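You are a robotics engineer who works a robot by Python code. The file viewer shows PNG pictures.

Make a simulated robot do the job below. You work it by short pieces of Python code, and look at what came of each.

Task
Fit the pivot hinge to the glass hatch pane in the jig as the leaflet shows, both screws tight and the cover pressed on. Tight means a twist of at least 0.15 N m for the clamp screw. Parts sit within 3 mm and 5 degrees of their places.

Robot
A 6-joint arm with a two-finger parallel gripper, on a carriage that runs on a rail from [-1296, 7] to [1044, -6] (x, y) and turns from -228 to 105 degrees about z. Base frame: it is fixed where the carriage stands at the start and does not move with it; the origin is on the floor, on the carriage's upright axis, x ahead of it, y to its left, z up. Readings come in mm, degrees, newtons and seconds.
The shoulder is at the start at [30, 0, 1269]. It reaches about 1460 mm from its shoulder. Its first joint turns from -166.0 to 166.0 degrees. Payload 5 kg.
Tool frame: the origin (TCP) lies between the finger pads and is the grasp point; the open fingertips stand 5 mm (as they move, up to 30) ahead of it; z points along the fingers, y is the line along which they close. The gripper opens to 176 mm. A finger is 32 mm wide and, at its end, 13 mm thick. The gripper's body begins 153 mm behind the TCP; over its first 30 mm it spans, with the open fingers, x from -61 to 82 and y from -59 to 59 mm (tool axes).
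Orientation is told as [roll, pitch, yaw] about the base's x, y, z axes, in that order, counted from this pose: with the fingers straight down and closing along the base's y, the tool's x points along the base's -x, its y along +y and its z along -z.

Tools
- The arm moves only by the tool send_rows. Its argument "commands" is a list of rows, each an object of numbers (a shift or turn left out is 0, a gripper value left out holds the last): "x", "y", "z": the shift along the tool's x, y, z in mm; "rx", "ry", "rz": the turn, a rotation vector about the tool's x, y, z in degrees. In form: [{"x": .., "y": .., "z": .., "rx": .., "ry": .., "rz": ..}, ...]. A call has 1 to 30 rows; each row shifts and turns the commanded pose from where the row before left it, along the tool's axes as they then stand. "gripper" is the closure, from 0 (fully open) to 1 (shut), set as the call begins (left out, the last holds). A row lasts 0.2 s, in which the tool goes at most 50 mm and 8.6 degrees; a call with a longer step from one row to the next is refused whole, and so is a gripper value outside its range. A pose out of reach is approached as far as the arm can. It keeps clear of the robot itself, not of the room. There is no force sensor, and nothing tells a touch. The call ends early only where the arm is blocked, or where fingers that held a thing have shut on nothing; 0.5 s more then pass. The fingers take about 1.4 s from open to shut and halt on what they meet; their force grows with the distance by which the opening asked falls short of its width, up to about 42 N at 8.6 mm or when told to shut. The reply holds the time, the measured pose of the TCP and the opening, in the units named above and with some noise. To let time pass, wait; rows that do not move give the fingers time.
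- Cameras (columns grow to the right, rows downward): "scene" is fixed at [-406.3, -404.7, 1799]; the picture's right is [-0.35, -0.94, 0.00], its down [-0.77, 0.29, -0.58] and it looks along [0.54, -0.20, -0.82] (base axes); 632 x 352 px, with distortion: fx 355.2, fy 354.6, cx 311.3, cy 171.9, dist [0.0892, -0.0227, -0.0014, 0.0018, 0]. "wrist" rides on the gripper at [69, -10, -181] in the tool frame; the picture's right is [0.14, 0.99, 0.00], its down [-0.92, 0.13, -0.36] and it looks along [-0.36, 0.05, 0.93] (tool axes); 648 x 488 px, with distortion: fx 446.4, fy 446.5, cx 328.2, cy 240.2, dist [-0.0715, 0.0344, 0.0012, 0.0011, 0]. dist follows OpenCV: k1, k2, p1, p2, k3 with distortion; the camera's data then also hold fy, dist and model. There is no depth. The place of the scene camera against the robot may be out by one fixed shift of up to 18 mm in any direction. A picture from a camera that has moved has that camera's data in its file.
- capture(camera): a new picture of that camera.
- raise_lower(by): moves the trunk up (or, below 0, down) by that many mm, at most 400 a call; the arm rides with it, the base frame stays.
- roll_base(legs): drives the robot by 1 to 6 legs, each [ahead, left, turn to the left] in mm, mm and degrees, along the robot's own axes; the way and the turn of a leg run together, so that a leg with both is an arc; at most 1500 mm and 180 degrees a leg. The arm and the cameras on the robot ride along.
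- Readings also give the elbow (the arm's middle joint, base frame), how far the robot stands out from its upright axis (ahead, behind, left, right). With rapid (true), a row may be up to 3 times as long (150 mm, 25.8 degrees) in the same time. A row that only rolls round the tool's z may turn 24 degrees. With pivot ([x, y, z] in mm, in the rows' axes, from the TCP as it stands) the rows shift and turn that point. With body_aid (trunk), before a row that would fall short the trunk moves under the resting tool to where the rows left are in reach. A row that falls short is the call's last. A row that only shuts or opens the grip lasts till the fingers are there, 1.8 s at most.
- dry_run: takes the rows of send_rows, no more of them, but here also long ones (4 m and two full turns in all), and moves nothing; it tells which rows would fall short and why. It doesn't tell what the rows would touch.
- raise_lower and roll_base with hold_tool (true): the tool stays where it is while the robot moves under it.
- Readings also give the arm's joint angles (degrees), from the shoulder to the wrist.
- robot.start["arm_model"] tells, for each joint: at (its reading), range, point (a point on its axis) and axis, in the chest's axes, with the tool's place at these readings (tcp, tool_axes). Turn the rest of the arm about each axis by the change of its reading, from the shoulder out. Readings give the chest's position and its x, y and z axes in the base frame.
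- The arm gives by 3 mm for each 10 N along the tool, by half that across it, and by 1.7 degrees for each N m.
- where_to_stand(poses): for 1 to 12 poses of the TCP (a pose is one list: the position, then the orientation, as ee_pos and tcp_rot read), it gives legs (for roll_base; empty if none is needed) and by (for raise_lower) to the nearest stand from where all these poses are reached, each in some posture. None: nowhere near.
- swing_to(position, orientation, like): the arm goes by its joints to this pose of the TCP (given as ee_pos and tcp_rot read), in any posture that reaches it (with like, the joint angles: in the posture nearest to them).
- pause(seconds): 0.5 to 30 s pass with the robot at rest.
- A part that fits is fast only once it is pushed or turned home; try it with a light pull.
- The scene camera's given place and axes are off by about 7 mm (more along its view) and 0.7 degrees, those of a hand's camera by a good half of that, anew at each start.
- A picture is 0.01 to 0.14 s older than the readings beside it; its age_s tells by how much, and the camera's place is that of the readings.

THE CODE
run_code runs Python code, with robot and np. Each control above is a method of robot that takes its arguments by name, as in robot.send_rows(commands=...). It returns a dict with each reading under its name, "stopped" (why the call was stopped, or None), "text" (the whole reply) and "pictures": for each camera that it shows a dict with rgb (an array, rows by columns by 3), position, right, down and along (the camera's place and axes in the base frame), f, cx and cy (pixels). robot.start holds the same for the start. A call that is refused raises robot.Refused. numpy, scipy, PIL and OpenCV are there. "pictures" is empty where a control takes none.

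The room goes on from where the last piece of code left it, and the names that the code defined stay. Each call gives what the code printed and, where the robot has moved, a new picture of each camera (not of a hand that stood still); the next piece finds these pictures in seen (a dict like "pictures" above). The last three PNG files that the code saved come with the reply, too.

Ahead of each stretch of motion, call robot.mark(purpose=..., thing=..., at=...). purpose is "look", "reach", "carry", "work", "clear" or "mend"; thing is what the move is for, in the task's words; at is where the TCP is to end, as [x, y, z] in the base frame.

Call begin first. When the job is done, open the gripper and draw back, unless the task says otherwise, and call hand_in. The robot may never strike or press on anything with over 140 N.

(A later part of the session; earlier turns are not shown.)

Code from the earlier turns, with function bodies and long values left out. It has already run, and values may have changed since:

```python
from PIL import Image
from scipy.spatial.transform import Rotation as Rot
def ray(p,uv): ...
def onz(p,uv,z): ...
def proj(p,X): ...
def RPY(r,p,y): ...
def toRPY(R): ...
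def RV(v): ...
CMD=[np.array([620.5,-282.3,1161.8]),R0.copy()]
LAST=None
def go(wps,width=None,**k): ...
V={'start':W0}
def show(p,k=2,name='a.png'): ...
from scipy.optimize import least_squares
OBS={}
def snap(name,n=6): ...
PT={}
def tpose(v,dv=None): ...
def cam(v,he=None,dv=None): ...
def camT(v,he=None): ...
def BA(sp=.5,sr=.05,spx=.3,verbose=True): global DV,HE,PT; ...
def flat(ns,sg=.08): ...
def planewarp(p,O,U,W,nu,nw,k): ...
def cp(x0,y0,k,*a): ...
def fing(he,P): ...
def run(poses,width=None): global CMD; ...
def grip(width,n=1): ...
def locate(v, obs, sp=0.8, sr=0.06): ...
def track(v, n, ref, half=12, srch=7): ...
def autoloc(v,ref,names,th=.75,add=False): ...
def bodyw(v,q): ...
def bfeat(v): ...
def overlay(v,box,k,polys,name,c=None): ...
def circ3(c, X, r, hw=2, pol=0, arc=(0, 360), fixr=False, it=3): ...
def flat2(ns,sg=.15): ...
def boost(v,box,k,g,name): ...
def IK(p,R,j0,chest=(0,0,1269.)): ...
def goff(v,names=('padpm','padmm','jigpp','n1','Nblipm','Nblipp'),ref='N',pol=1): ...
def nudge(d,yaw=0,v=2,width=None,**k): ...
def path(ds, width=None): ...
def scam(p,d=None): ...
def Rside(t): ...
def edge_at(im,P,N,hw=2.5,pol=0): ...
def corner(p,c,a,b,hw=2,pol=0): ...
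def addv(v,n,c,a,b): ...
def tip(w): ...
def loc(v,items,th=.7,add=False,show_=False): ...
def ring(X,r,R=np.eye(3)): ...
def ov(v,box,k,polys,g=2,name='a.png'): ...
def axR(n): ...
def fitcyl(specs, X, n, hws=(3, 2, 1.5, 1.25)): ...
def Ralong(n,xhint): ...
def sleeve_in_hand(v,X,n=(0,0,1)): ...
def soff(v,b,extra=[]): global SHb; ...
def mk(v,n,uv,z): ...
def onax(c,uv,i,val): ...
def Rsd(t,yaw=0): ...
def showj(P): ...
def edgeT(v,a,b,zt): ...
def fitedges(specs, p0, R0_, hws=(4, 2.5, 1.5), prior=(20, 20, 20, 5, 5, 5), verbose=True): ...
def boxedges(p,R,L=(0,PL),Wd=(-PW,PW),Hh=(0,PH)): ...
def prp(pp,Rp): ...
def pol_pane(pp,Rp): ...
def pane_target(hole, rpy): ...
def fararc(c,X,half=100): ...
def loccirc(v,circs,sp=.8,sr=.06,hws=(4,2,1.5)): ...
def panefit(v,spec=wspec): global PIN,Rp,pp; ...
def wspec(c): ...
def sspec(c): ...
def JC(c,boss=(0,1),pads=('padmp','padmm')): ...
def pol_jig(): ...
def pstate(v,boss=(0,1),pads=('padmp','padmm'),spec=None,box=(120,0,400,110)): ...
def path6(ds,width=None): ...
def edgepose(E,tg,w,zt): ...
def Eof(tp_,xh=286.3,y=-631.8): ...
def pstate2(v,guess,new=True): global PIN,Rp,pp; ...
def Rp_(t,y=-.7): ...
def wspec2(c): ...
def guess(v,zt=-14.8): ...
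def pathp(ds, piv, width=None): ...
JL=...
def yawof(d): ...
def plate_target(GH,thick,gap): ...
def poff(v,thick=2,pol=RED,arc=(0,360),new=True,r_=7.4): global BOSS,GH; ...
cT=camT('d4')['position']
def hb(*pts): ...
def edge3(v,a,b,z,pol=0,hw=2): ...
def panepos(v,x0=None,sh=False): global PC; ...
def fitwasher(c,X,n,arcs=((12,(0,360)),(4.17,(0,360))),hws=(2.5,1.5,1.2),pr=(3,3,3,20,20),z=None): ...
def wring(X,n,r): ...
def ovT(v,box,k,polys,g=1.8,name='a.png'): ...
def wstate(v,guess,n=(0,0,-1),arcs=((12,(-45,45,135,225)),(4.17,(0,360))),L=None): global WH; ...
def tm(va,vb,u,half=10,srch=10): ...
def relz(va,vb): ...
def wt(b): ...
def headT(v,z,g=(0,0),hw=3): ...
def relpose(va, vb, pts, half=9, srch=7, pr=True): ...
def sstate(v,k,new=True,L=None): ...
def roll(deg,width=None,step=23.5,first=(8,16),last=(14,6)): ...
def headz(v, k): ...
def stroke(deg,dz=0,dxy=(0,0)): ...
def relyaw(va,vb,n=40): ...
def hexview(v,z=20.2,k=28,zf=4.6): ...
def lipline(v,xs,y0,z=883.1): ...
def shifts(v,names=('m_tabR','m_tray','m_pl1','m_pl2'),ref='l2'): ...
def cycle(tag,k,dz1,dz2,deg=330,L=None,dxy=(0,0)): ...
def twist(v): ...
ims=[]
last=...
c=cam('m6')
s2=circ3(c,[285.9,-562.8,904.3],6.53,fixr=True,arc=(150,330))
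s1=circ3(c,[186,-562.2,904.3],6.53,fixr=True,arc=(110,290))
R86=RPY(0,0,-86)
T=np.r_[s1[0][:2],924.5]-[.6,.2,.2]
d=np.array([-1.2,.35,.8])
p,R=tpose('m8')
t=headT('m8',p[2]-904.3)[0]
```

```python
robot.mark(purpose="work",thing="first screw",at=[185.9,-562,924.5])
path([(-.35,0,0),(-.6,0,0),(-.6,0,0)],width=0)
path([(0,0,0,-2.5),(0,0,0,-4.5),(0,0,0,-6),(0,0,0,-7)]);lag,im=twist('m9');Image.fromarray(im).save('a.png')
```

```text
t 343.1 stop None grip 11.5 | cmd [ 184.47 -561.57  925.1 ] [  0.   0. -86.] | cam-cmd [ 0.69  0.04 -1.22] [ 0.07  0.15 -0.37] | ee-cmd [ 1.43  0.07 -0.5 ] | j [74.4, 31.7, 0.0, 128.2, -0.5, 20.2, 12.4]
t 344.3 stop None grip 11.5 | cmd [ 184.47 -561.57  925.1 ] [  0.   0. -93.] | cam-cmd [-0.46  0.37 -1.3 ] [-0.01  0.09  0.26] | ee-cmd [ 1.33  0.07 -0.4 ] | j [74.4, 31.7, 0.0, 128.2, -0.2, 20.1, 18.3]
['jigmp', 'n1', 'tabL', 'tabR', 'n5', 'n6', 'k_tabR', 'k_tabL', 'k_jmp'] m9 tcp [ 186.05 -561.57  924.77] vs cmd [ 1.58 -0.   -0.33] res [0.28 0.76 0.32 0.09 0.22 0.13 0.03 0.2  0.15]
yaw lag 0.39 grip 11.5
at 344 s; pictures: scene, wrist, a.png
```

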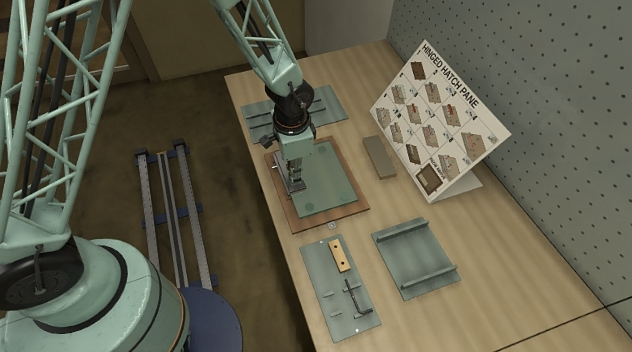

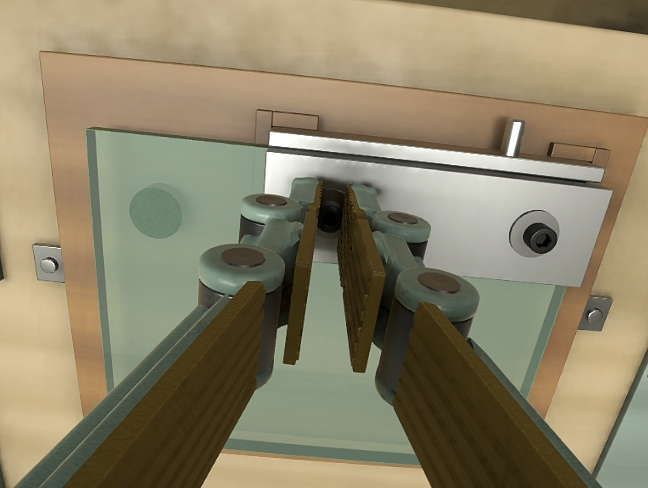

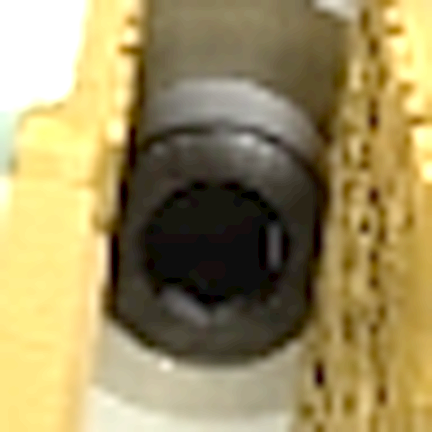

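```python
robot.mark(purpose="clear",thing="first screw",at=[189,-575,955])
grip(24)
twist('n1')
p=CMD[0].copy();R95=RPY(0,0,-95)
path([(0,0,3),(0,-1,10)])
robot.mark(purpose="reach",thing="cover",at=[204,-863.6,866])
go([([190,-578,956],R95)],width=176,v=25)
snap('n2',25);loc('n2',JL,th=.6)
show(V['n2'],name='a.png')
```

```text
t 345.1 stop None grip 23.6 | cmd [ 184.47 -561.57  925.1 ] [  0.   0. -93.] | cam-cmd [0.95 0.03 0.  ] [ 0.   -0.02 -0.37] | ee-cmd [ 1.43  0.07 -0.4 ] | j [74.4, 31.7, 0.0, 128.2, -0.2, 20.1, 19.0]
['jigmp', 'n1', 'tabL', 'tabR', 'n5', 'n6', 'k_tabR', 'k_tabL', 'k_jmp'] n1 tcp [ 186.09 -561.61  924.7 ] vs cmd [ 1.63 -0.04 -0.4 ] res [0.25 0.58 0.27 0.17 0.19 0.36 0.08 0.25 0.13]
yaw lag -0.32 grip 23.6
t 345.9 stop None grip 23.6 | cmd [ 184.47 -562.57  935.1 ] [  0.   0. -93.] | cam-cmd [ 0.26  1.41 -1.64] [ 0.03  0.05 -0.34] | ee-cmd [ 0.53 -0.13 -0.6 ] | j [74.5, 30.7, 0.0, 128.0, -0.2, 21.3, 18.9]
t 346.9 stop None grip 121.6 | cmd [ 190. -578.  956.] [  0.   0. -95.] | cam-cmd [-0.55 -0.12 -0.35] [ 0.12  0.08 -0.32] | ee-cmd [ 0.1 -0.1 -0.1] | j [74.5, 29.8, 0.0, 125.1, -0.2, 25.2, 20.9]
['jigmp', 'n1', 'n5', 'n6', 'jigpp', 'jigpm'] n2 tcp [ 190.43 -578.94  956.45] vs cmd [ 0.43 -0.94  0.45] res [0.9  0.75 1.91 0.25 0.05 0.38]
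at 347 s; pictures: scene, wrist, a.png
```

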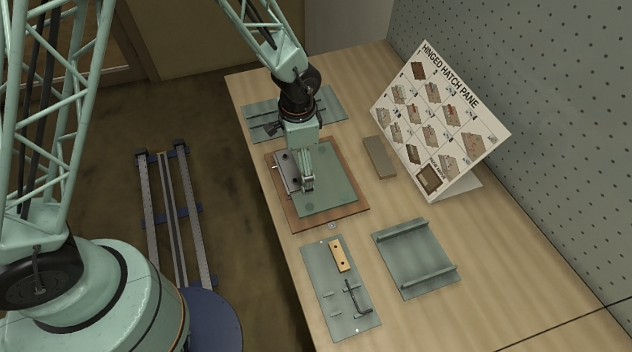

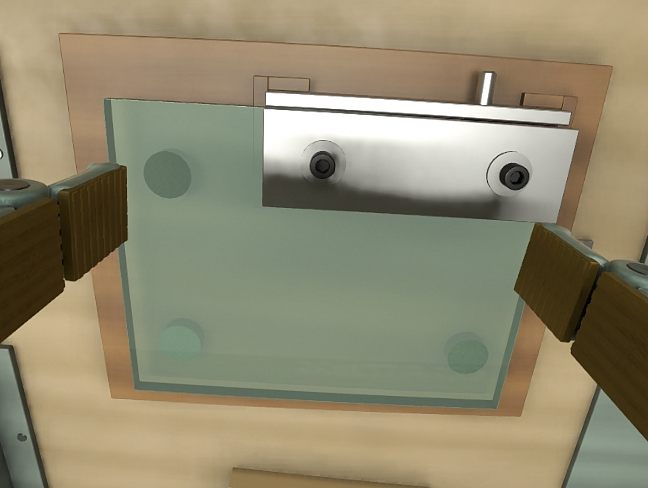

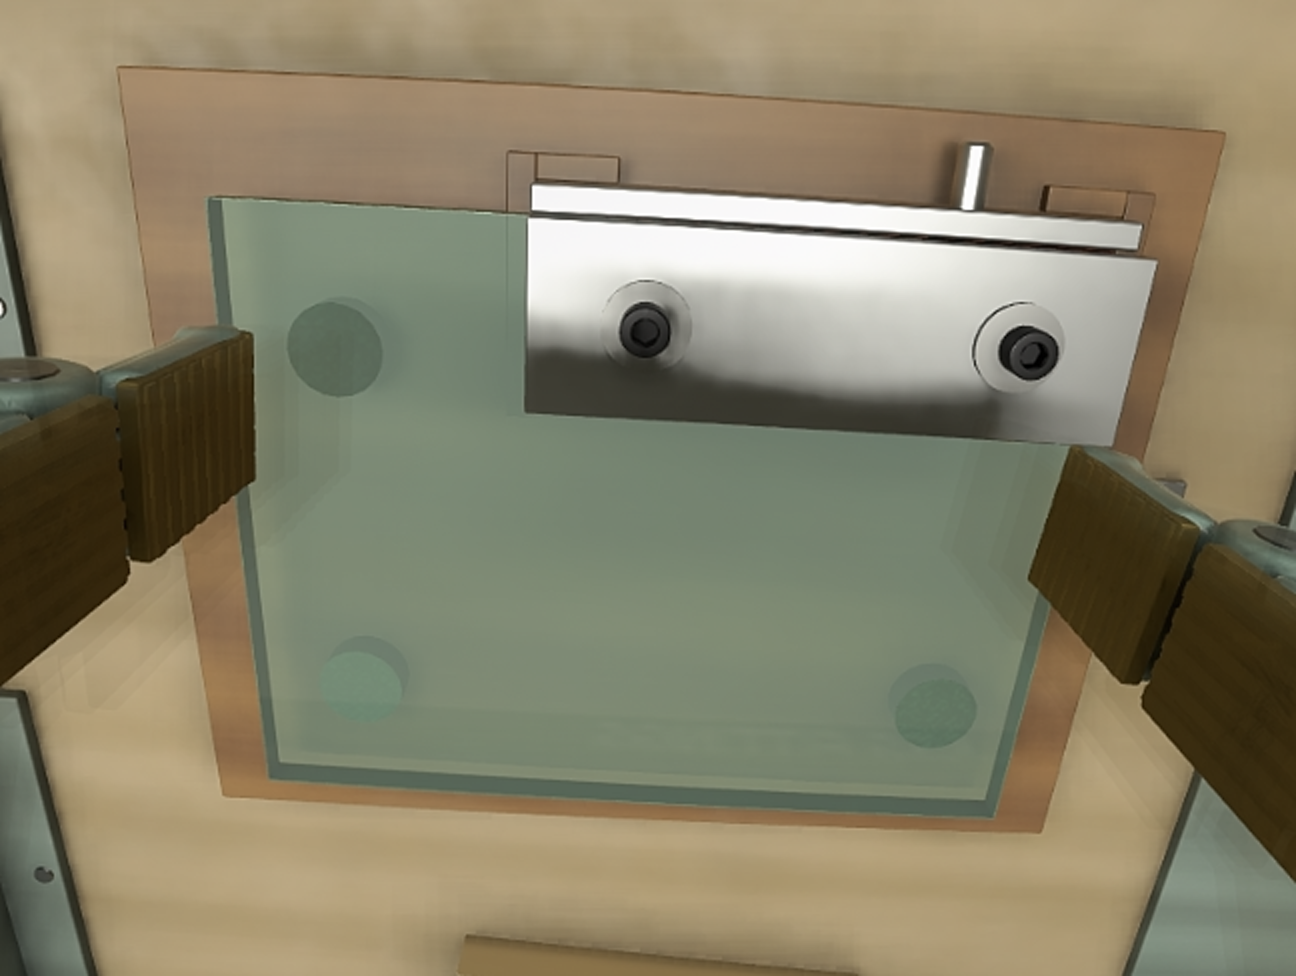

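```python
snap('n2',25);loc('n2',JL+[('jigmm','U')],th=.55)
def rectfit(v,x0,z,c=None,size=None,sel=None,hws=(2.5,1.2),fr=.85):
    # level rectangle: x0=(cx,cy,yaw,L,W); edges at height z
    x=np.array(x0,float);c=c or cam(v)
    for hw in hws:
        D=[]
        for k,(ax,s) in enumerate(((0,1),(0,-1),(1,1),(1,-1))):
            rg=(-fr,fr) if sel is None else sel[k]
            if rg is None: continue
            t=np.concatenate([np.linspace(a,b,30) for a,b in np.reshape(rg,(-1,2))]);L=np.zeros((len(t),3));L[:,ax]=s*x[3+ax]/2;L[:,1-ax]=t*x[4-ax]/2
            Rz=RV([0,0,x[2]]);Wp=L@Rz.T+[x[0],x[1],z];P=proj(c,Wp);tt=proj(c,Wp+Rz[:,1-ax]*.01)-P;n=np.c_[tt[:,1],-tt[:,0]];n/=np.linalg.norm(n,axis=1)[:,None]
            ok=(P[:,0]>5)&(P[:,0]<642)&(P[:,1]>5)&(P[:,1]<482)
            if ok.sum()<3: continue
            E,w=edge_at(c['rgb'],P[ok],n[ok],hw,0)
            if len(E): D.append((ax,s,np.array([onz(c,e,z)[:2] for e in E])))
        def res(y): return [((Q-y[:2])@RV([0,0,y[2]])[:2,ax])*s-y[3+ax]/2 for ax,s,Q in D]
        o=least_squares(lambda y:np.concatenate(res(y)+[(y[3:]-(size if size is not None else x0[3:]))*(30 if size is not None else .01)]),x,loss='soft_l1',f_scale=.1);x=o.x
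    print(v,'rect',x,[(round(float(np.median(r)),2),len(r)) for r in res(x)]);return x
for v in('n2','n1','m9'):
    for z in(893.75,894.2): PLT=rectfit(v,[236,-562.4,-.4,162.6,51],z)
rectfit('f1',[235.1,-562.8,-.85,162.6,51],894.2)
rectfit('l2',[236,-563,-.4,162.6,51],894.2,sel=[(-.9,0),(-.85,.85),(-.9,-.6),(-.85,.85)])
PANE=rectfit('n2',[191.2,-632.2,-1.,250,190],883.3,sel=[(-.9,-.3),(-.9,-.1,.65,.95),(-.9,-.35),(-.9,.9)])
rectfit('n2',[191.3,-628,-.3,310,249],863.5,sel=[(.35,.95,-.95,-.65),(.5,.95,-.95,-.4),(-.9,.9),(-.9,.9)])
print(LAST['grip_width'])
Image.fromarray(np.hstack([boost('n2',(250,80,300,130),12,1.2,None),boost('n2',(540,95,590,145),12,1.2,None)])).save('a.png')
```

```text
['jigmp', 'n1', 'n5', 'n6', 'jigpp', 'jigmm', 'jigpm'] n2 tcp [ 190.33 -578.9   956.61] vs cmd [ 0.33 -0.9   0.61] res [0.46 0.84 1.98 0.42 0.14 1.22 0.49]
n2 rect [ 236.27 -562.67   -0.54  163.08   51.61] [(-0.03, 30), (-0.02, 27), (0.02, 30), (0.01, 30)]
n2 rect [ 236.18 -562.58   -0.54  162.78   51.52] [(-0.02, 30), (-0.02, 27), (0.02, 30), (0.0, 30)]
n1 rect [ 236.39 -562.67   -0.43  163.09   51.35] [(-0.01, 30), (0.01, 26), (0.01, 30), (0.0, 24)]
n1 rect [ 236.26 -562.53   -0.43  162.73   51.23] [(0.01, 30), (0.01, 26), (0.01, 30), (-0.03, 25)]
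m9 rect [ 236.37 -562.61   -0.5   163.21   51.29] [(-0.02, 30), (-0.02, 23), (0.03, 30), (-0.02, 23)]
m9 rect [ 236.23 -562.47   -0.5   162.86   51.19] [(-0.02, 30), (-0.01, 23), (0.01, 30), (-0.01, 23)]
f1 rect [ 235.02 -562.8    -0.68  163.14   51.32] [(-0.01, 30), (0.01, 28), (-0.0, 30), (0.04, 30)]
l2 rect [ 235.96 -563.11   -0.48  163.29   50.91] [(-0.03, 30), (0.03, 30), (0.02, 30), (-0.03, 30)]
n2 rect [ 190.99 -632.11   -1.    250.28  190.31] [(-0.04, 30), (-0.01, 60), (-0.04, 30), (-0.03, 30)]
n2 rect [ 190.91 -628.28   -0.35  310.21  249.14] [(0.01, 60), (0.01, 60), (-0.0, 28), (-0.01, 30)]
121.6
at 347 s; pictures: a.png
```

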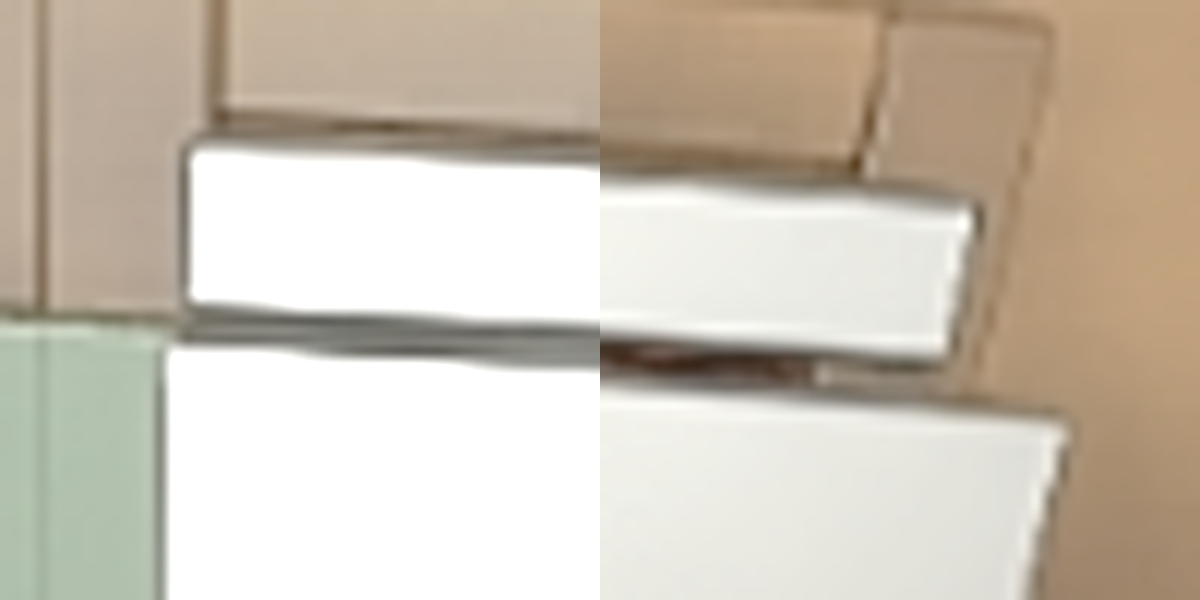

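```python
PLT=np.array([236.22,-562.55,-.5])
go([([202,-850,940],R95),([203,-863,900],R95)],v=45,blend=30)
snap('n3',20);loc('n3',JL+[('jigmm','U')],th=.55)
show(V['n3'],name='a.png')
```

```text
t 349.5 stop None grip 175.4 | cmd [ 203. -863.  900.] [  0.   0. -95.] | cam-cmd [ 3.13 -2.24 -1.02] [ 0.43  0.15 -0.32] | ee-cmd [ 3.9 -2.7  0.1] | j [78.5, 49.9, 0.0, 86.0, -0.1, 44.6, 16.8]
[] Traceback (most recent call last):
  File "code48", line 7, in loc
    print(list(ob),end=' ');locate(v,ob)
                            ~~~~~~^^^^^^
  File "code22", line 7, in locate
    o=least_squares(lambda d:np.r_[(proj(cam(v,HE,d),X)-uv).ravel()/.3,d/[sp,sp,sp,sr,sr,sr]],np.zeros(6),loss='soft_l1',f_scale=2)
  File "code22", line 7, in <lambda>
    o=least_squares(lambda d:np.r_[(proj(cam(v,HE,d),X)-uv).ravel()/.3,d/[sp,sp,sp,sr,sr,sr]],np.zeros(6),loss='soft_l1',f_scale=2)
                                    ~~~~^^^^^^^^^^^^^^^
  File "code2", line 12, in proj
    X=np.atleast_2d(np.array(X,float)); c=(X-p['position'])@Rc(p)
                                           ~^~~~~~~~~~~~~~
ValueError: operands could not be broadcast together with shapes (1,0) (3,)
at 349 s; pictures: scene, wrist
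```

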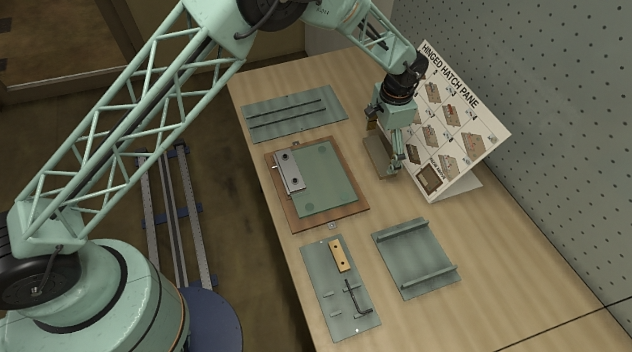

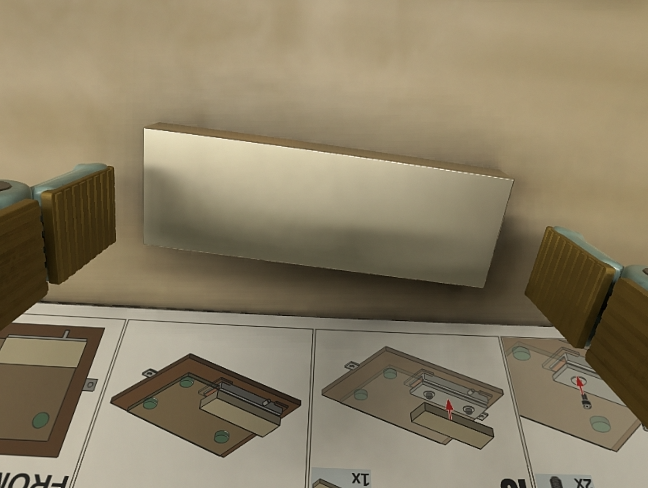

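```python
LF=[(n,'B') for n in PT if n.startswith('lf') and ('B',n) in OBS]
print(tpose('n3')[0],toRPY(tpose('n3')[1]),LAST['ee_pos'])
cs=np.array([(143.5,127),(514,179.5),(485,288),(143.5,243.5)])
cc=np.array([corner(V['n3'],cs[i],cs[i-1],cs[(i+1)%4]) for i in range(4)]);print(cc)
for z in(26,28,30,32):
    Q=np.array([onz(camT('n3'),u,z) for u in cc]);print(z,Q.mean(0),[np.linalg.norm(Q[i]-Q[i-1]).round(2) for i in range(4)])
show(V['n3'],name='b.png')
Image.fromarray(np.hstack([boost('n3',(130,105,180,145),14,1.3,None),boost('n3',(478,155,528,195),14,1.3,None)])).save('a.png')
```

```text
[ 206.52 -865.47  899.54] [ -0.19   0.41 -95.32] [206.9, -865.7, 900.1]
[[143.66 127.85]
 [512.79 178.76]
 [483.17 287.66]
 [143.57 244.53]]
26 [ 0.59 -2.69 26.  ] [np.float64(55.12), np.float64(165.32), np.float64(55.47), np.float64(166.57)]
28 [-0.04 -2.61 28.  ] [np.float64(55.68), np.float64(167.01), np.float64(56.04), np.float64(168.27)]
30 [-0.67 -2.53 30.  ] [np.float64(56.25), np.float64(168.7), np.float64(56.6), np.float64(169.97)]
32 [-1.3  -2.45 32.  ] [np.float64(56.81), np.float64(170.39), np.float64(57.17), np.float64(171.67)]
at 349 s; pictures: b.png, a.png
```

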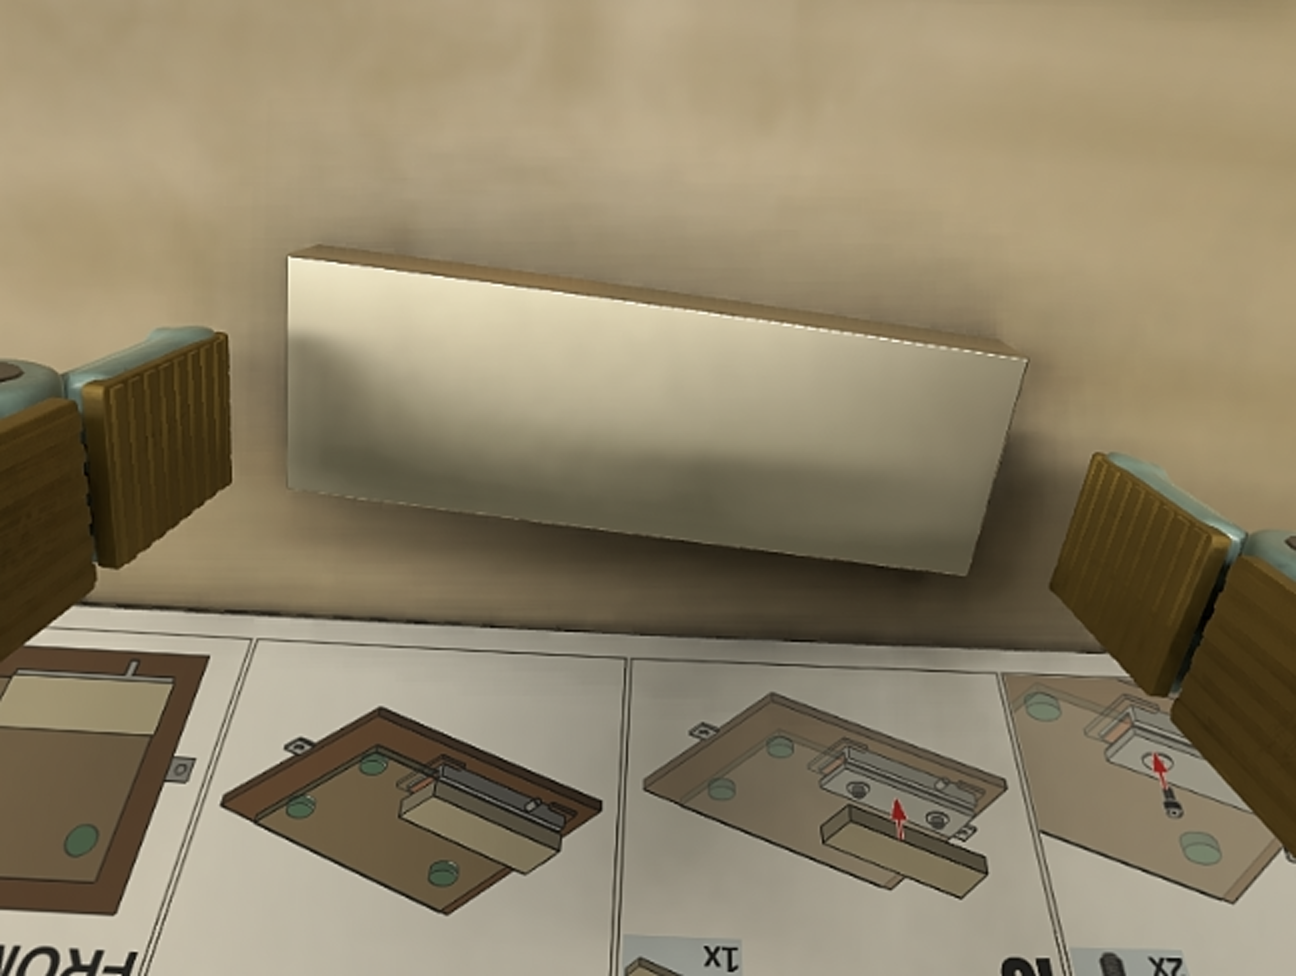

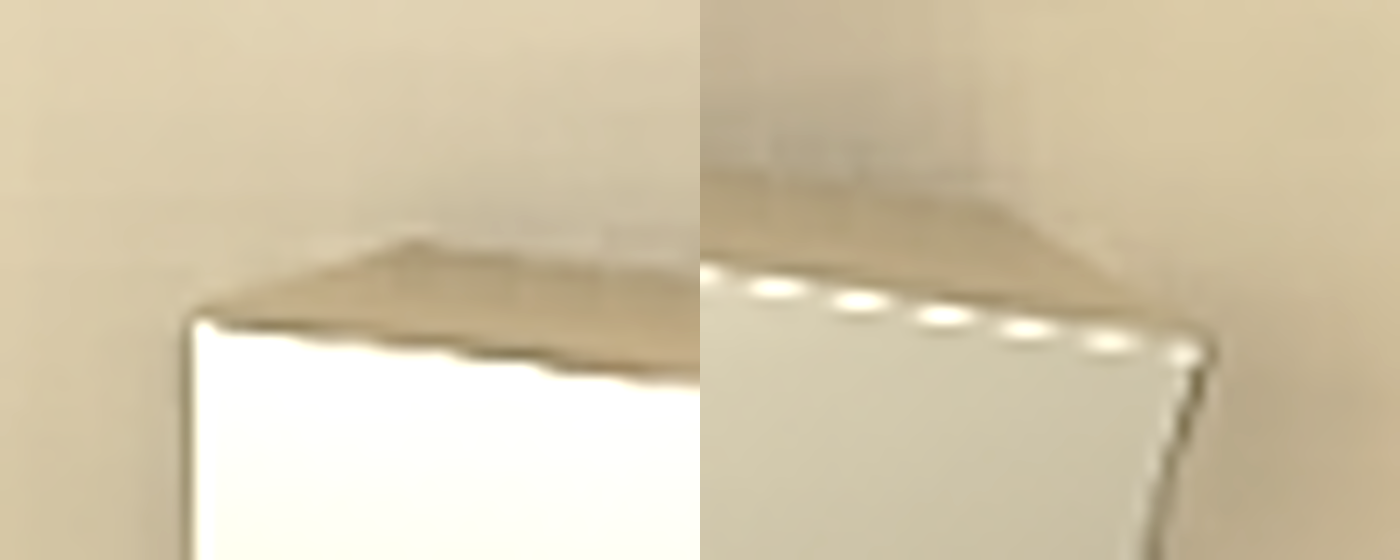

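```python
Q=np.array([onz(cam('n3'),u,871.5) for u in cc]);cy=yawof((Q[1]-Q[0])+(Q[2]-Q[3]));dyaw=cy-90-toRPY(tpose('n3')[1])[2];d=Q.mean(0)-tpose('n3')[0];print(Q.mean(0),cy,dyaw,d)
d=d*.75
path([(d[0]*k,d[1]*k,z,dyaw*k) for k,z in((.3,-3),(.7,-9),(1,-16),(1,-23),(1,-29),(1,-33),(1,-35),(1,-35.8))])
snap('n4',12)
def coverT(v,z0,x0=(0,0,90),size=None):
    x=rectfit(v,[x0[0],x0[1],x0[2],167.6,55.8],z0,c=camT(v),hws=(6,3,1.2));return x
x=coverT('n4',-8)
show(V['n4'],name='a.png')
```

```text
[ 203.73 -865.03  871.5 ] -5.027634847823734 0.2928046431089797 [ -2.78   0.44 -28.04]
t 351.2 stop None grip 175.4 | cmd [ 200.91 -862.67  864.2 ] [  0.     0.   -94.71] | cam-cmd [ 0.9  -0.46 -0.02] [ 0.18  0.12 -0.62] | ee-cmd [ 0.99 -0.13 -1.  ] | j [78.8, 51.7, 0.0, 87.2, -0.1, 41.3, 16.6]
n4 rect [ -1.07   2.42  89.77 167.18  55.49] [(-0.01, 30), (-0.02, 30), (-0.0, 30), (0.01, 30)]
at 351 s; pictures: scene, wrist, a.png
```

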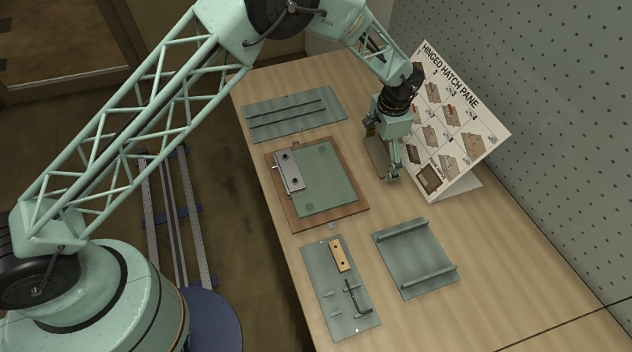

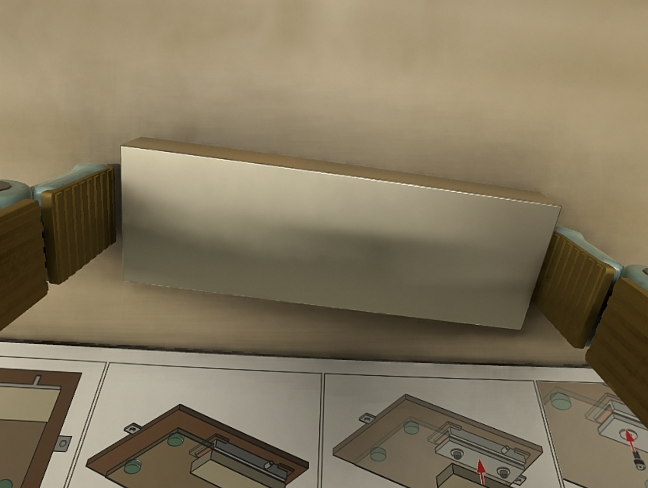

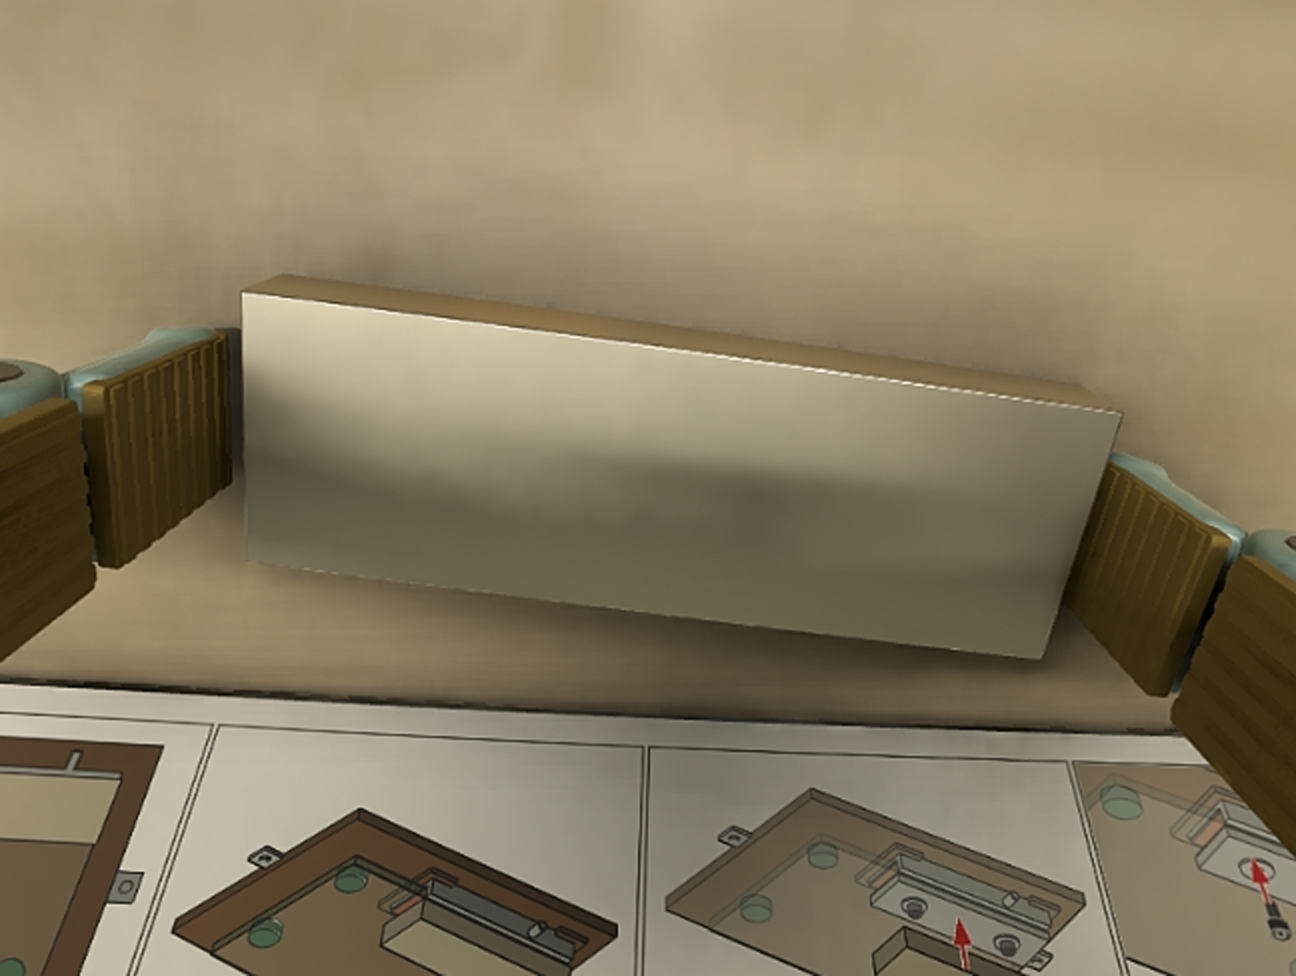

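```python
grip(155)
snap('n5',15);x=coverT('n5',-8,(-1,0,90))
assert 165<LAST['grip_width']<172
Rc_=RPY(0,0,-90.5);T=np.array([236.22,-561.5,919]);off=np.array([1.1,.7,0])
robot.mark(purpose="carry",thing="cover",at=[236.2,-561.5,899])
p=CMD[0].copy()
go([(p+[0,4,72],CMD[1]),(T+[0,-15,18],Rc_),(T-off+[0,0,3],Rc_)],v=45,blend=35)
path([(0,0,-1.5),(0,0,-2.5),(0,0,-3)])
snap('n6',25);loc('n6',JL,th=.6);x=coverT('n6',-8,(-1,0,90))
show(V['n6'],name='a.png')
```

```text
t 352.0 stop None grip 168.5 | cmd [ 200.91 -862.67  864.2 ] [  0.     0.   -94.71] | cam-cmd [ 0.77 -0.29  0.64] [ 0.13  0.08 -0.33] | ee-cmd [ 0.79 -0.03 -0.8 ] | j [78.8, 51.7, 0.0, 87.1, 0.0, 41.4, 16.1]
n5 rect [ -1.42   0.06  90.09 166.72  55.47] [(-0.01, 28), (-0.01, 29), (-0.02, 30), (-0.03, 30)]
t 354.5 stop None grip 168.5 | cmd [ 235.12 -562.2   922.  ] [  0.    0.  -90.5] | cam-cmd [ 2.99 -0.35 -1.62] [ 0.02 -0.05 -0.28] | ee-cmd [ 2.08 -0.9  -0.6 ] | j [69.7, 32.8, 0.0, 126.2, 0.0, 21.0, 21.0]
t 355.3 stop None grip 168.5 | cmd [ 235.12 -562.2   919.  ] [  0.    0.  -90.5] | cam-cmd [ 1.29 -0.27 -1.57] [-0.01 -0.1  -0.34] | ee-cmd [ 2.08 -0.5  -1.4 ] | j [69.9, 32.9, 0.0, 126.4, 0.1, 20.7, 20.7]
['n1', 'n5', 'n6', 'jigpp'] n6 tcp [ 236.27 -562.28  918.12] vs cmd [ 1.15 -0.08 -0.88] res [0.28 0.11 0.4  0.17]
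n6 rect [ -1.41   0.01  90.16 166.57  55.22] [(-0.01, 28), (-0.01, 30), (0.01, 27), (-0.0, 30)]
at 355 s; pictures: scene, wrist, a.png
```

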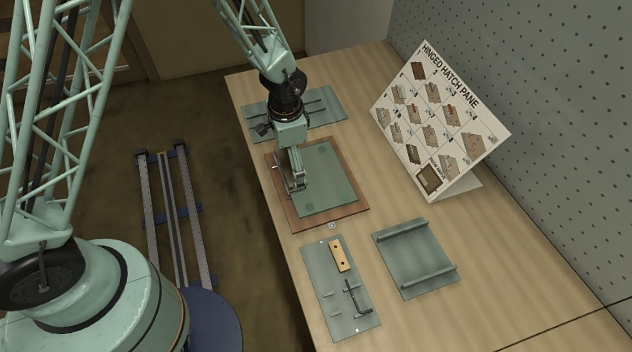

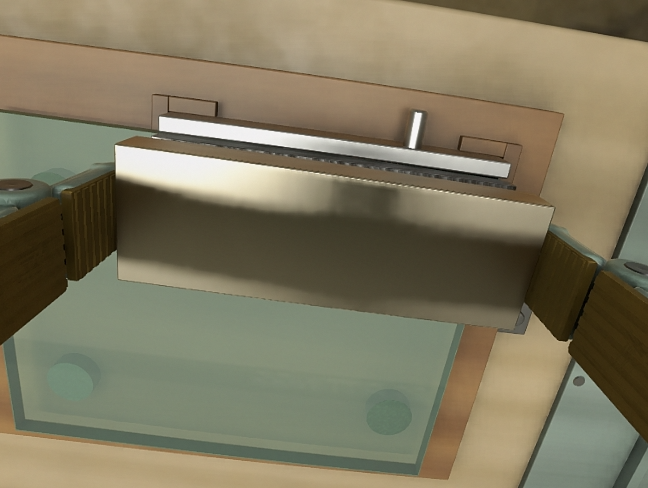

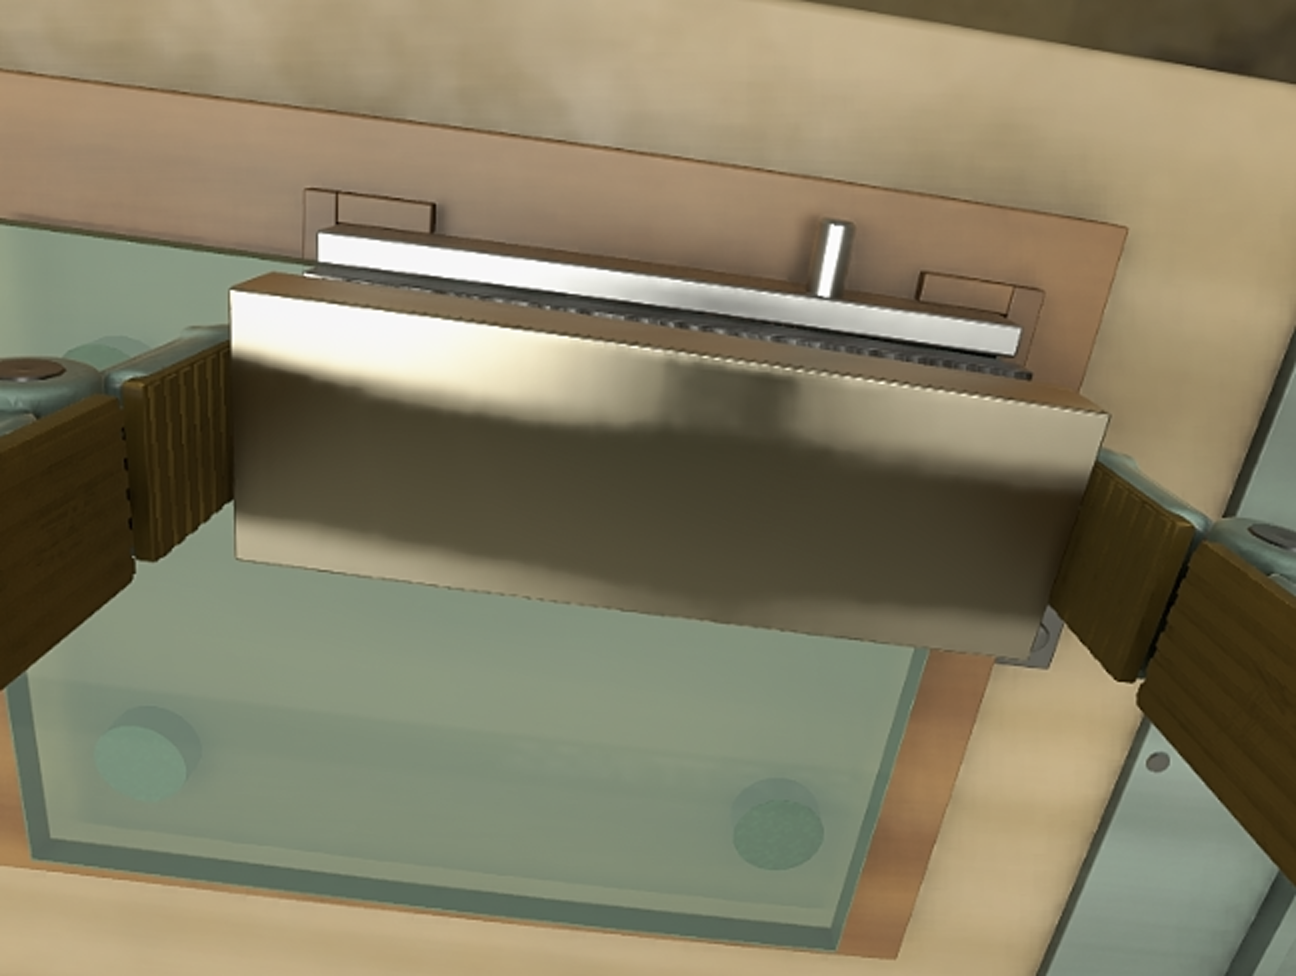

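```python
CL,CW_=167.0,55.4
c=camT('n6')
for u,s in(((136.3,135.8),-1),((535.3,195.3),1)):
    o,d=ray(c,u);print(o+d*(s*CL/2-o[1])/d[1])
CH=18.0
def cspec(c): 
    a,b=CW_/2,CL/2
    return [(c,(a,-b+5,0),(a,b-5,0),1,0),(c,(-a,-b+5,0),(-a,b-5,0),1,0),(c,(-a+3,-b,0),(a-3,-b,0),1,0),(c,(-a+3,b,0),(a-3,b,0),1,0),(c,(a,-b,2),(a,-b,CH-2),.6,0),(c,(a,b,2),(a,b,CH-2),.6,0)]
def cedges(p,R):
    a,b=CW_/2,CL/2;t=np.array([(a,-b,0),(a,b,0),(-a,b,0),(-a,-b,0)]);f=np.array([(a,-b,0),(a,-b,CH),(a,b,CH),(a,b,0)])
    return [t@R.T+p,f@R.T+p]
CIN=[np.array([-1.55,0,-7.6]),np.eye(3)]
def cstate(v,new=True):
    global CIN
    if new: snap(v,20)
    loc(v,JL,th=.6);CIN=list(fitedges(cspec(camT(v)),CIN[0],CIN[1],hws=(2.5,1.5,1.2),prior=(3,3,3,2,2,2),verbose=False))
    p,R=tpose(v);pc=p+R@CIN[0];Rc2=R@CIN[1];bot=pc+Rc2@[0,0,CH]
    print('in hand',CIN[0],np.degrees(Rot.from_matrix(CIN[1]).as_rotvec()),'| top',pc,'rim',bot,'need',PLT[:2]-bot[:2],'dyaw %.2f'%(PLT[2]-yawof(Rc2[:,1])),'tilt',np.degrees(Rc2[:2,2]))
    Rz=RV([0,0,PLT[2]]);pl=np.array([(-81.4,25.6,0),(81.4,25.6,0),(81.4,-25.6,0),(-81.4,-25.6,0)])@Rz.T+[PLT[0],PLT[1],894.2]
    polys=[(e,(255,0,255)) for e in cedges(pc,Rc2)]+[(pl,(0,255,255))]
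    A=(105,90,185,160);B=(485,140,565,210)
    Image.fromarray(np.vstack([np.hstack([boost(v,A,8,1.2,None),boost(v,B,8,1.2,None)]),np.hstack([ov(v,A,8,polys,1.2,None),ov(v,B,8,polys,1.2,None)])])).save('a.png')
cstate('n6',False)
```

```text
[ 26.57 -83.5   12.54]
[26.13 83.5   9.17]
['n1', 'n5', 'n6', 'jigpp'] n6 tcp [ 236.28 -562.28  918.13] vs cmd [ 1.16 -0.08 -0.87] res [0.21 0.18 0.28 0.22]
in hand [-1.61 -0.67 -7.35] [-0.99  0.12 -0.1 ] | top [ 235.56 -563.88  925.48] rim [ 235.91 -563.85  907.48] need [0.31 1.3 ] dyaw 0.22 tilt [1.11 0.1 ]
at 355 s; pictures: a.png
```

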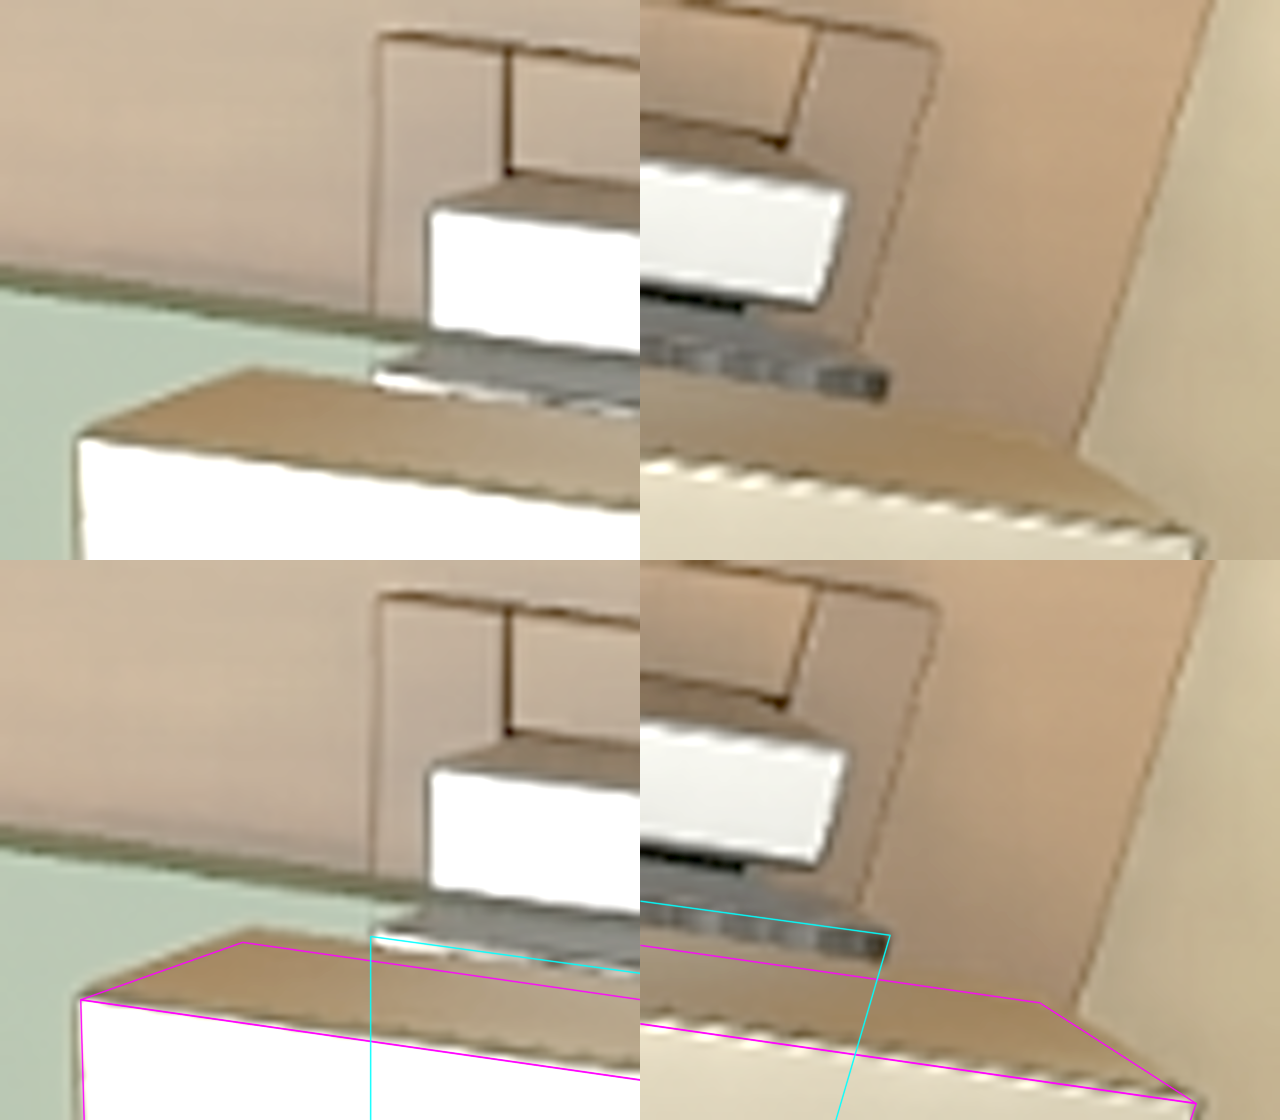

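```python
CH=18.4;CW_=55.5
def cstate(v,new=True):
    global CIN
    if new: snap(v,20)
    loc(v,JL,th=.6);x=rectfit(v,[-1.4,0,90.15,166.6,55.3],-8,c=camT(v),hws=(3,1.2));z=cT[2]+(-8-cT[2])*CL/x[3];k=CL/x[3]
    CIN=[np.array([cT[0]+(x[0]-cT[0])*k+.12,cT[1]+(x[1]-cT[1])*k,z]),RV([0,0,x[2]-90])]
    p,R=tpose(v);pc=p+R@CIN[0];Rc2=R@CIN[1];bot=pc+Rc2@[0,0,CH]
    print('in hand',CIN[0],'| top',pc,'rim',bot,'need',PLT[:2]-bot[:2],'dyaw %.2f'%(PLT[2]-yawof(Rc2[:,1])),'tilt',np.degrees(Rc2[:2,2]))
    Rz=RV([0,0,PLT[2]]);pl=np.array([(-81.4,25.6,0),(81.4,25.6,0),(81.4,-25.6,0),(-81.4,-25.6,0)])@Rz.T+[PLT[0],PLT[1],894.2]
    polys=[(e,(255,0,255)) for e in cedges(pc,Rc2)]+[(pl,(0,255,255))]
    A=(105,90,185,160);B=(485,140,565,210)
    Image.fromarray(np.vstack([np.hstack([boost(v,A,8,1.2,None),boost(v,B,8,1.2,None)]),np.hstack([ov(v,A,8,polys,1.2,None),ov(v,B,8,polys,1.2,None)])])).save('a.png')
print(cT,camT('n6')['position'])
path([(0,.8*k,z,.2*k) for k,z in((.3,-2.5),(.6,-5.5),(.9,-8.3),(1,-10.2),(1,-11.2),(1,-11.6))])
cstate('n7')
```

```text
[  62.33  -10.62 -169.8 ] [  62.33  -10.62 -169.8 ]
t 357.0 stop None grip 168.5 | cmd [ 235.12 -561.4   907.4 ] [  0.    0.  -90.3] | cam-cmd [ 2.61 -1.72 -0.23] [-0.06 -0.02 -0.56] | ee-cmd [ 1.58 -0.2  -0.9 ] | j [69.8, 33.9, 0.0, 126.6, -0.1, 19.4, 21.0]
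['n1', 'tabR', 'n5', 'n6', 'jigpp'] n7 tcp [ 236.83 -561.83  906.5 ] vs cmd [ 1.71 -0.43 -0.9 ] res [0.53 0.12 0.19 0.42 0.23]
n7 rect [ -1.4    0.01  90.16 166.58  55.2 ] [(-0.01, 28), (-0.01, 30), (0.02, 28), (-0.0, 30)]
in hand [-1.44  0.03 -7.6 ] | top [ 236.83 -563.26  914.09] rim [ 236.85 -563.28  895.69] need [-0.63  0.73] dyaw 0.49 tilt [ 0.04 -0.06]
at 357 s; pictures: scene, wrist, a.png
```

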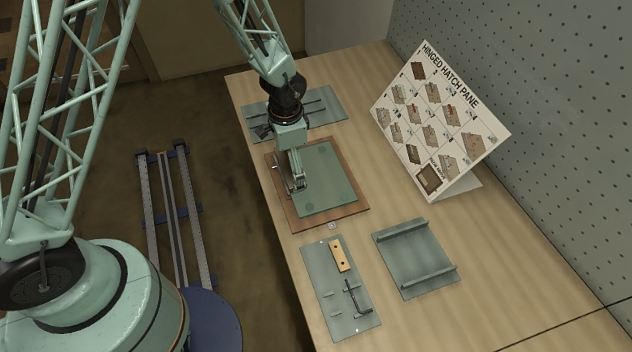

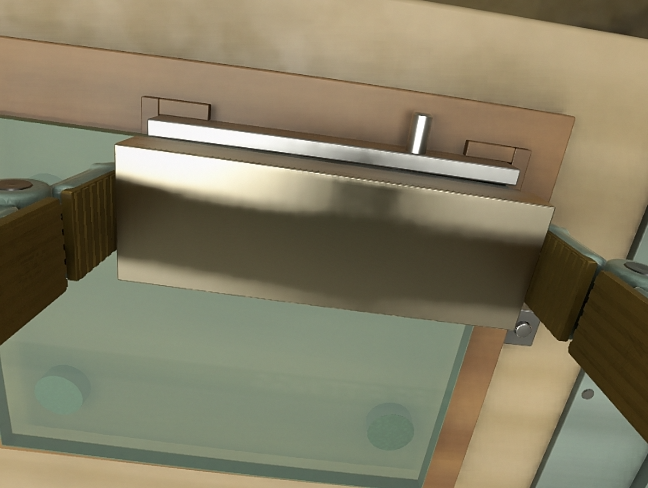

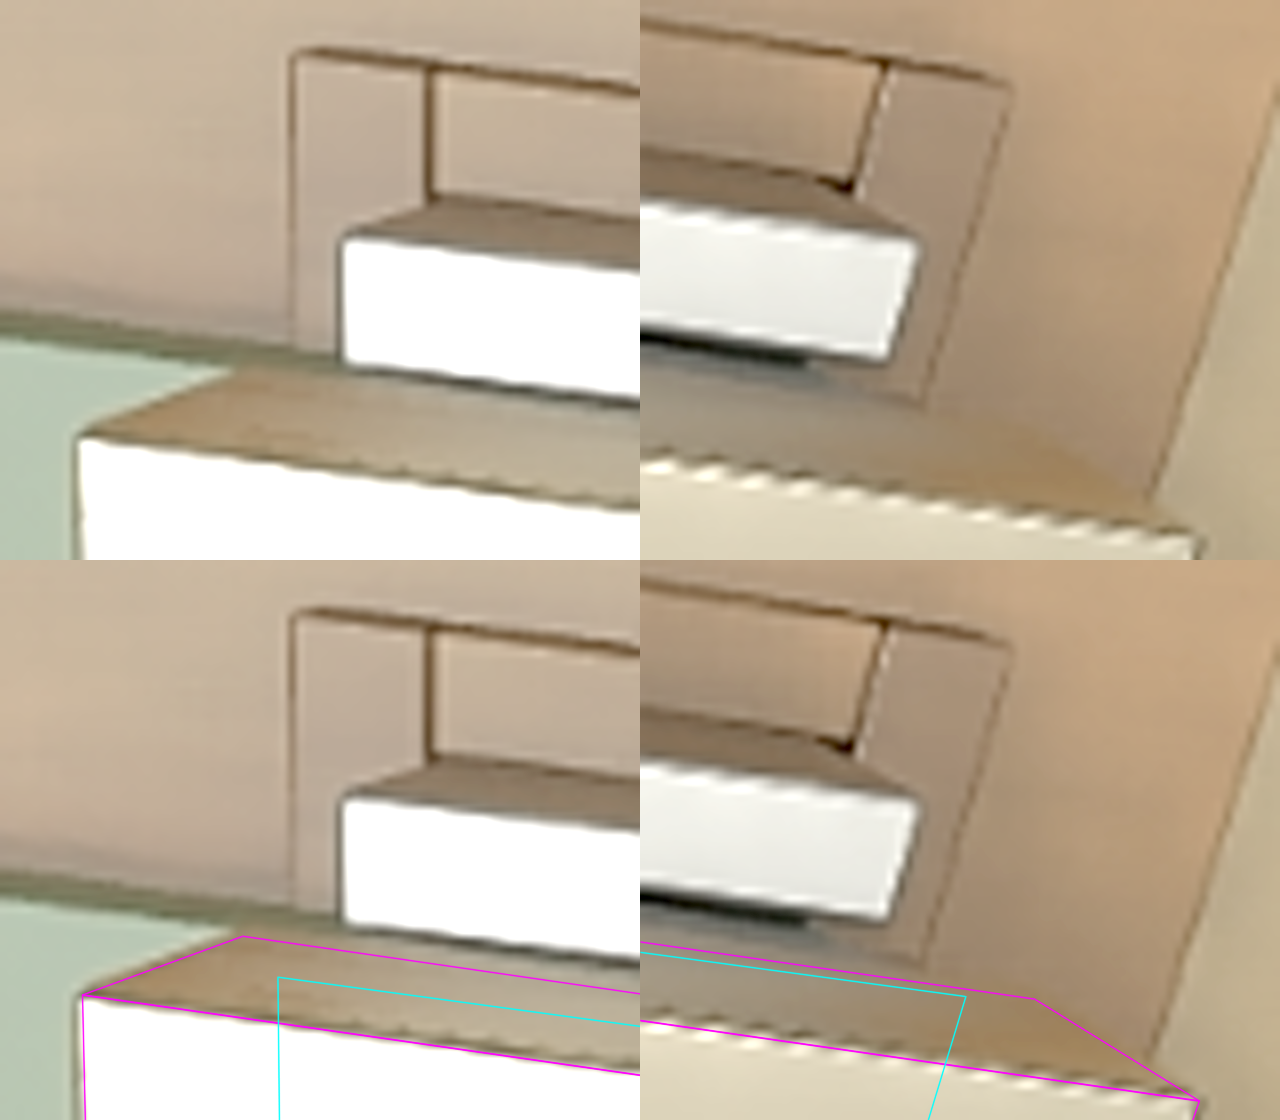

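```python
d=np.array([-.4,.4,-.3,.36])
path([tuple(d*k) for k in (.3,.6,.85,1)])
cstate('n8')
```

```text
t 358.3 stop None grip 168.5 | cmd [ 234.72 -561.    907.1 ] [  0.     0.   -89.94] | cam-cmd [ 1.38 -0.97 -2.33] [ 0.12 -0.05 -0.36] | ee-cmd [ 1.48 -0.2  -0.3 ] | j [69.8, 33.9, 0.0, 126.7, 0.1, 19.4, 20.3]
['n1', 'tabR', 'n5', 'n6', 'jigpp'] n8 tcp [ 236.33 -561.62  906.7 ] vs cmd [ 1.61 -0.62 -0.4 ] res [0.45 0.3  0.22 0.33 0.22]
n8 rect [ -1.43   0.01  90.13 166.6   55.25] [(-0.01, 28), (-0.01, 30), (0.02, 27), (-0.01, 30)]
in hand [-1.46  0.04 -7.61] | top [ 236.35 -563.09  914.31] rim [ 236.38 -563.06  895.91] need [-0.16  0.51] dyaw -0.04 tilt [0.09 0.11]
at 358 s; pictures: scene, wrist, a.png
```

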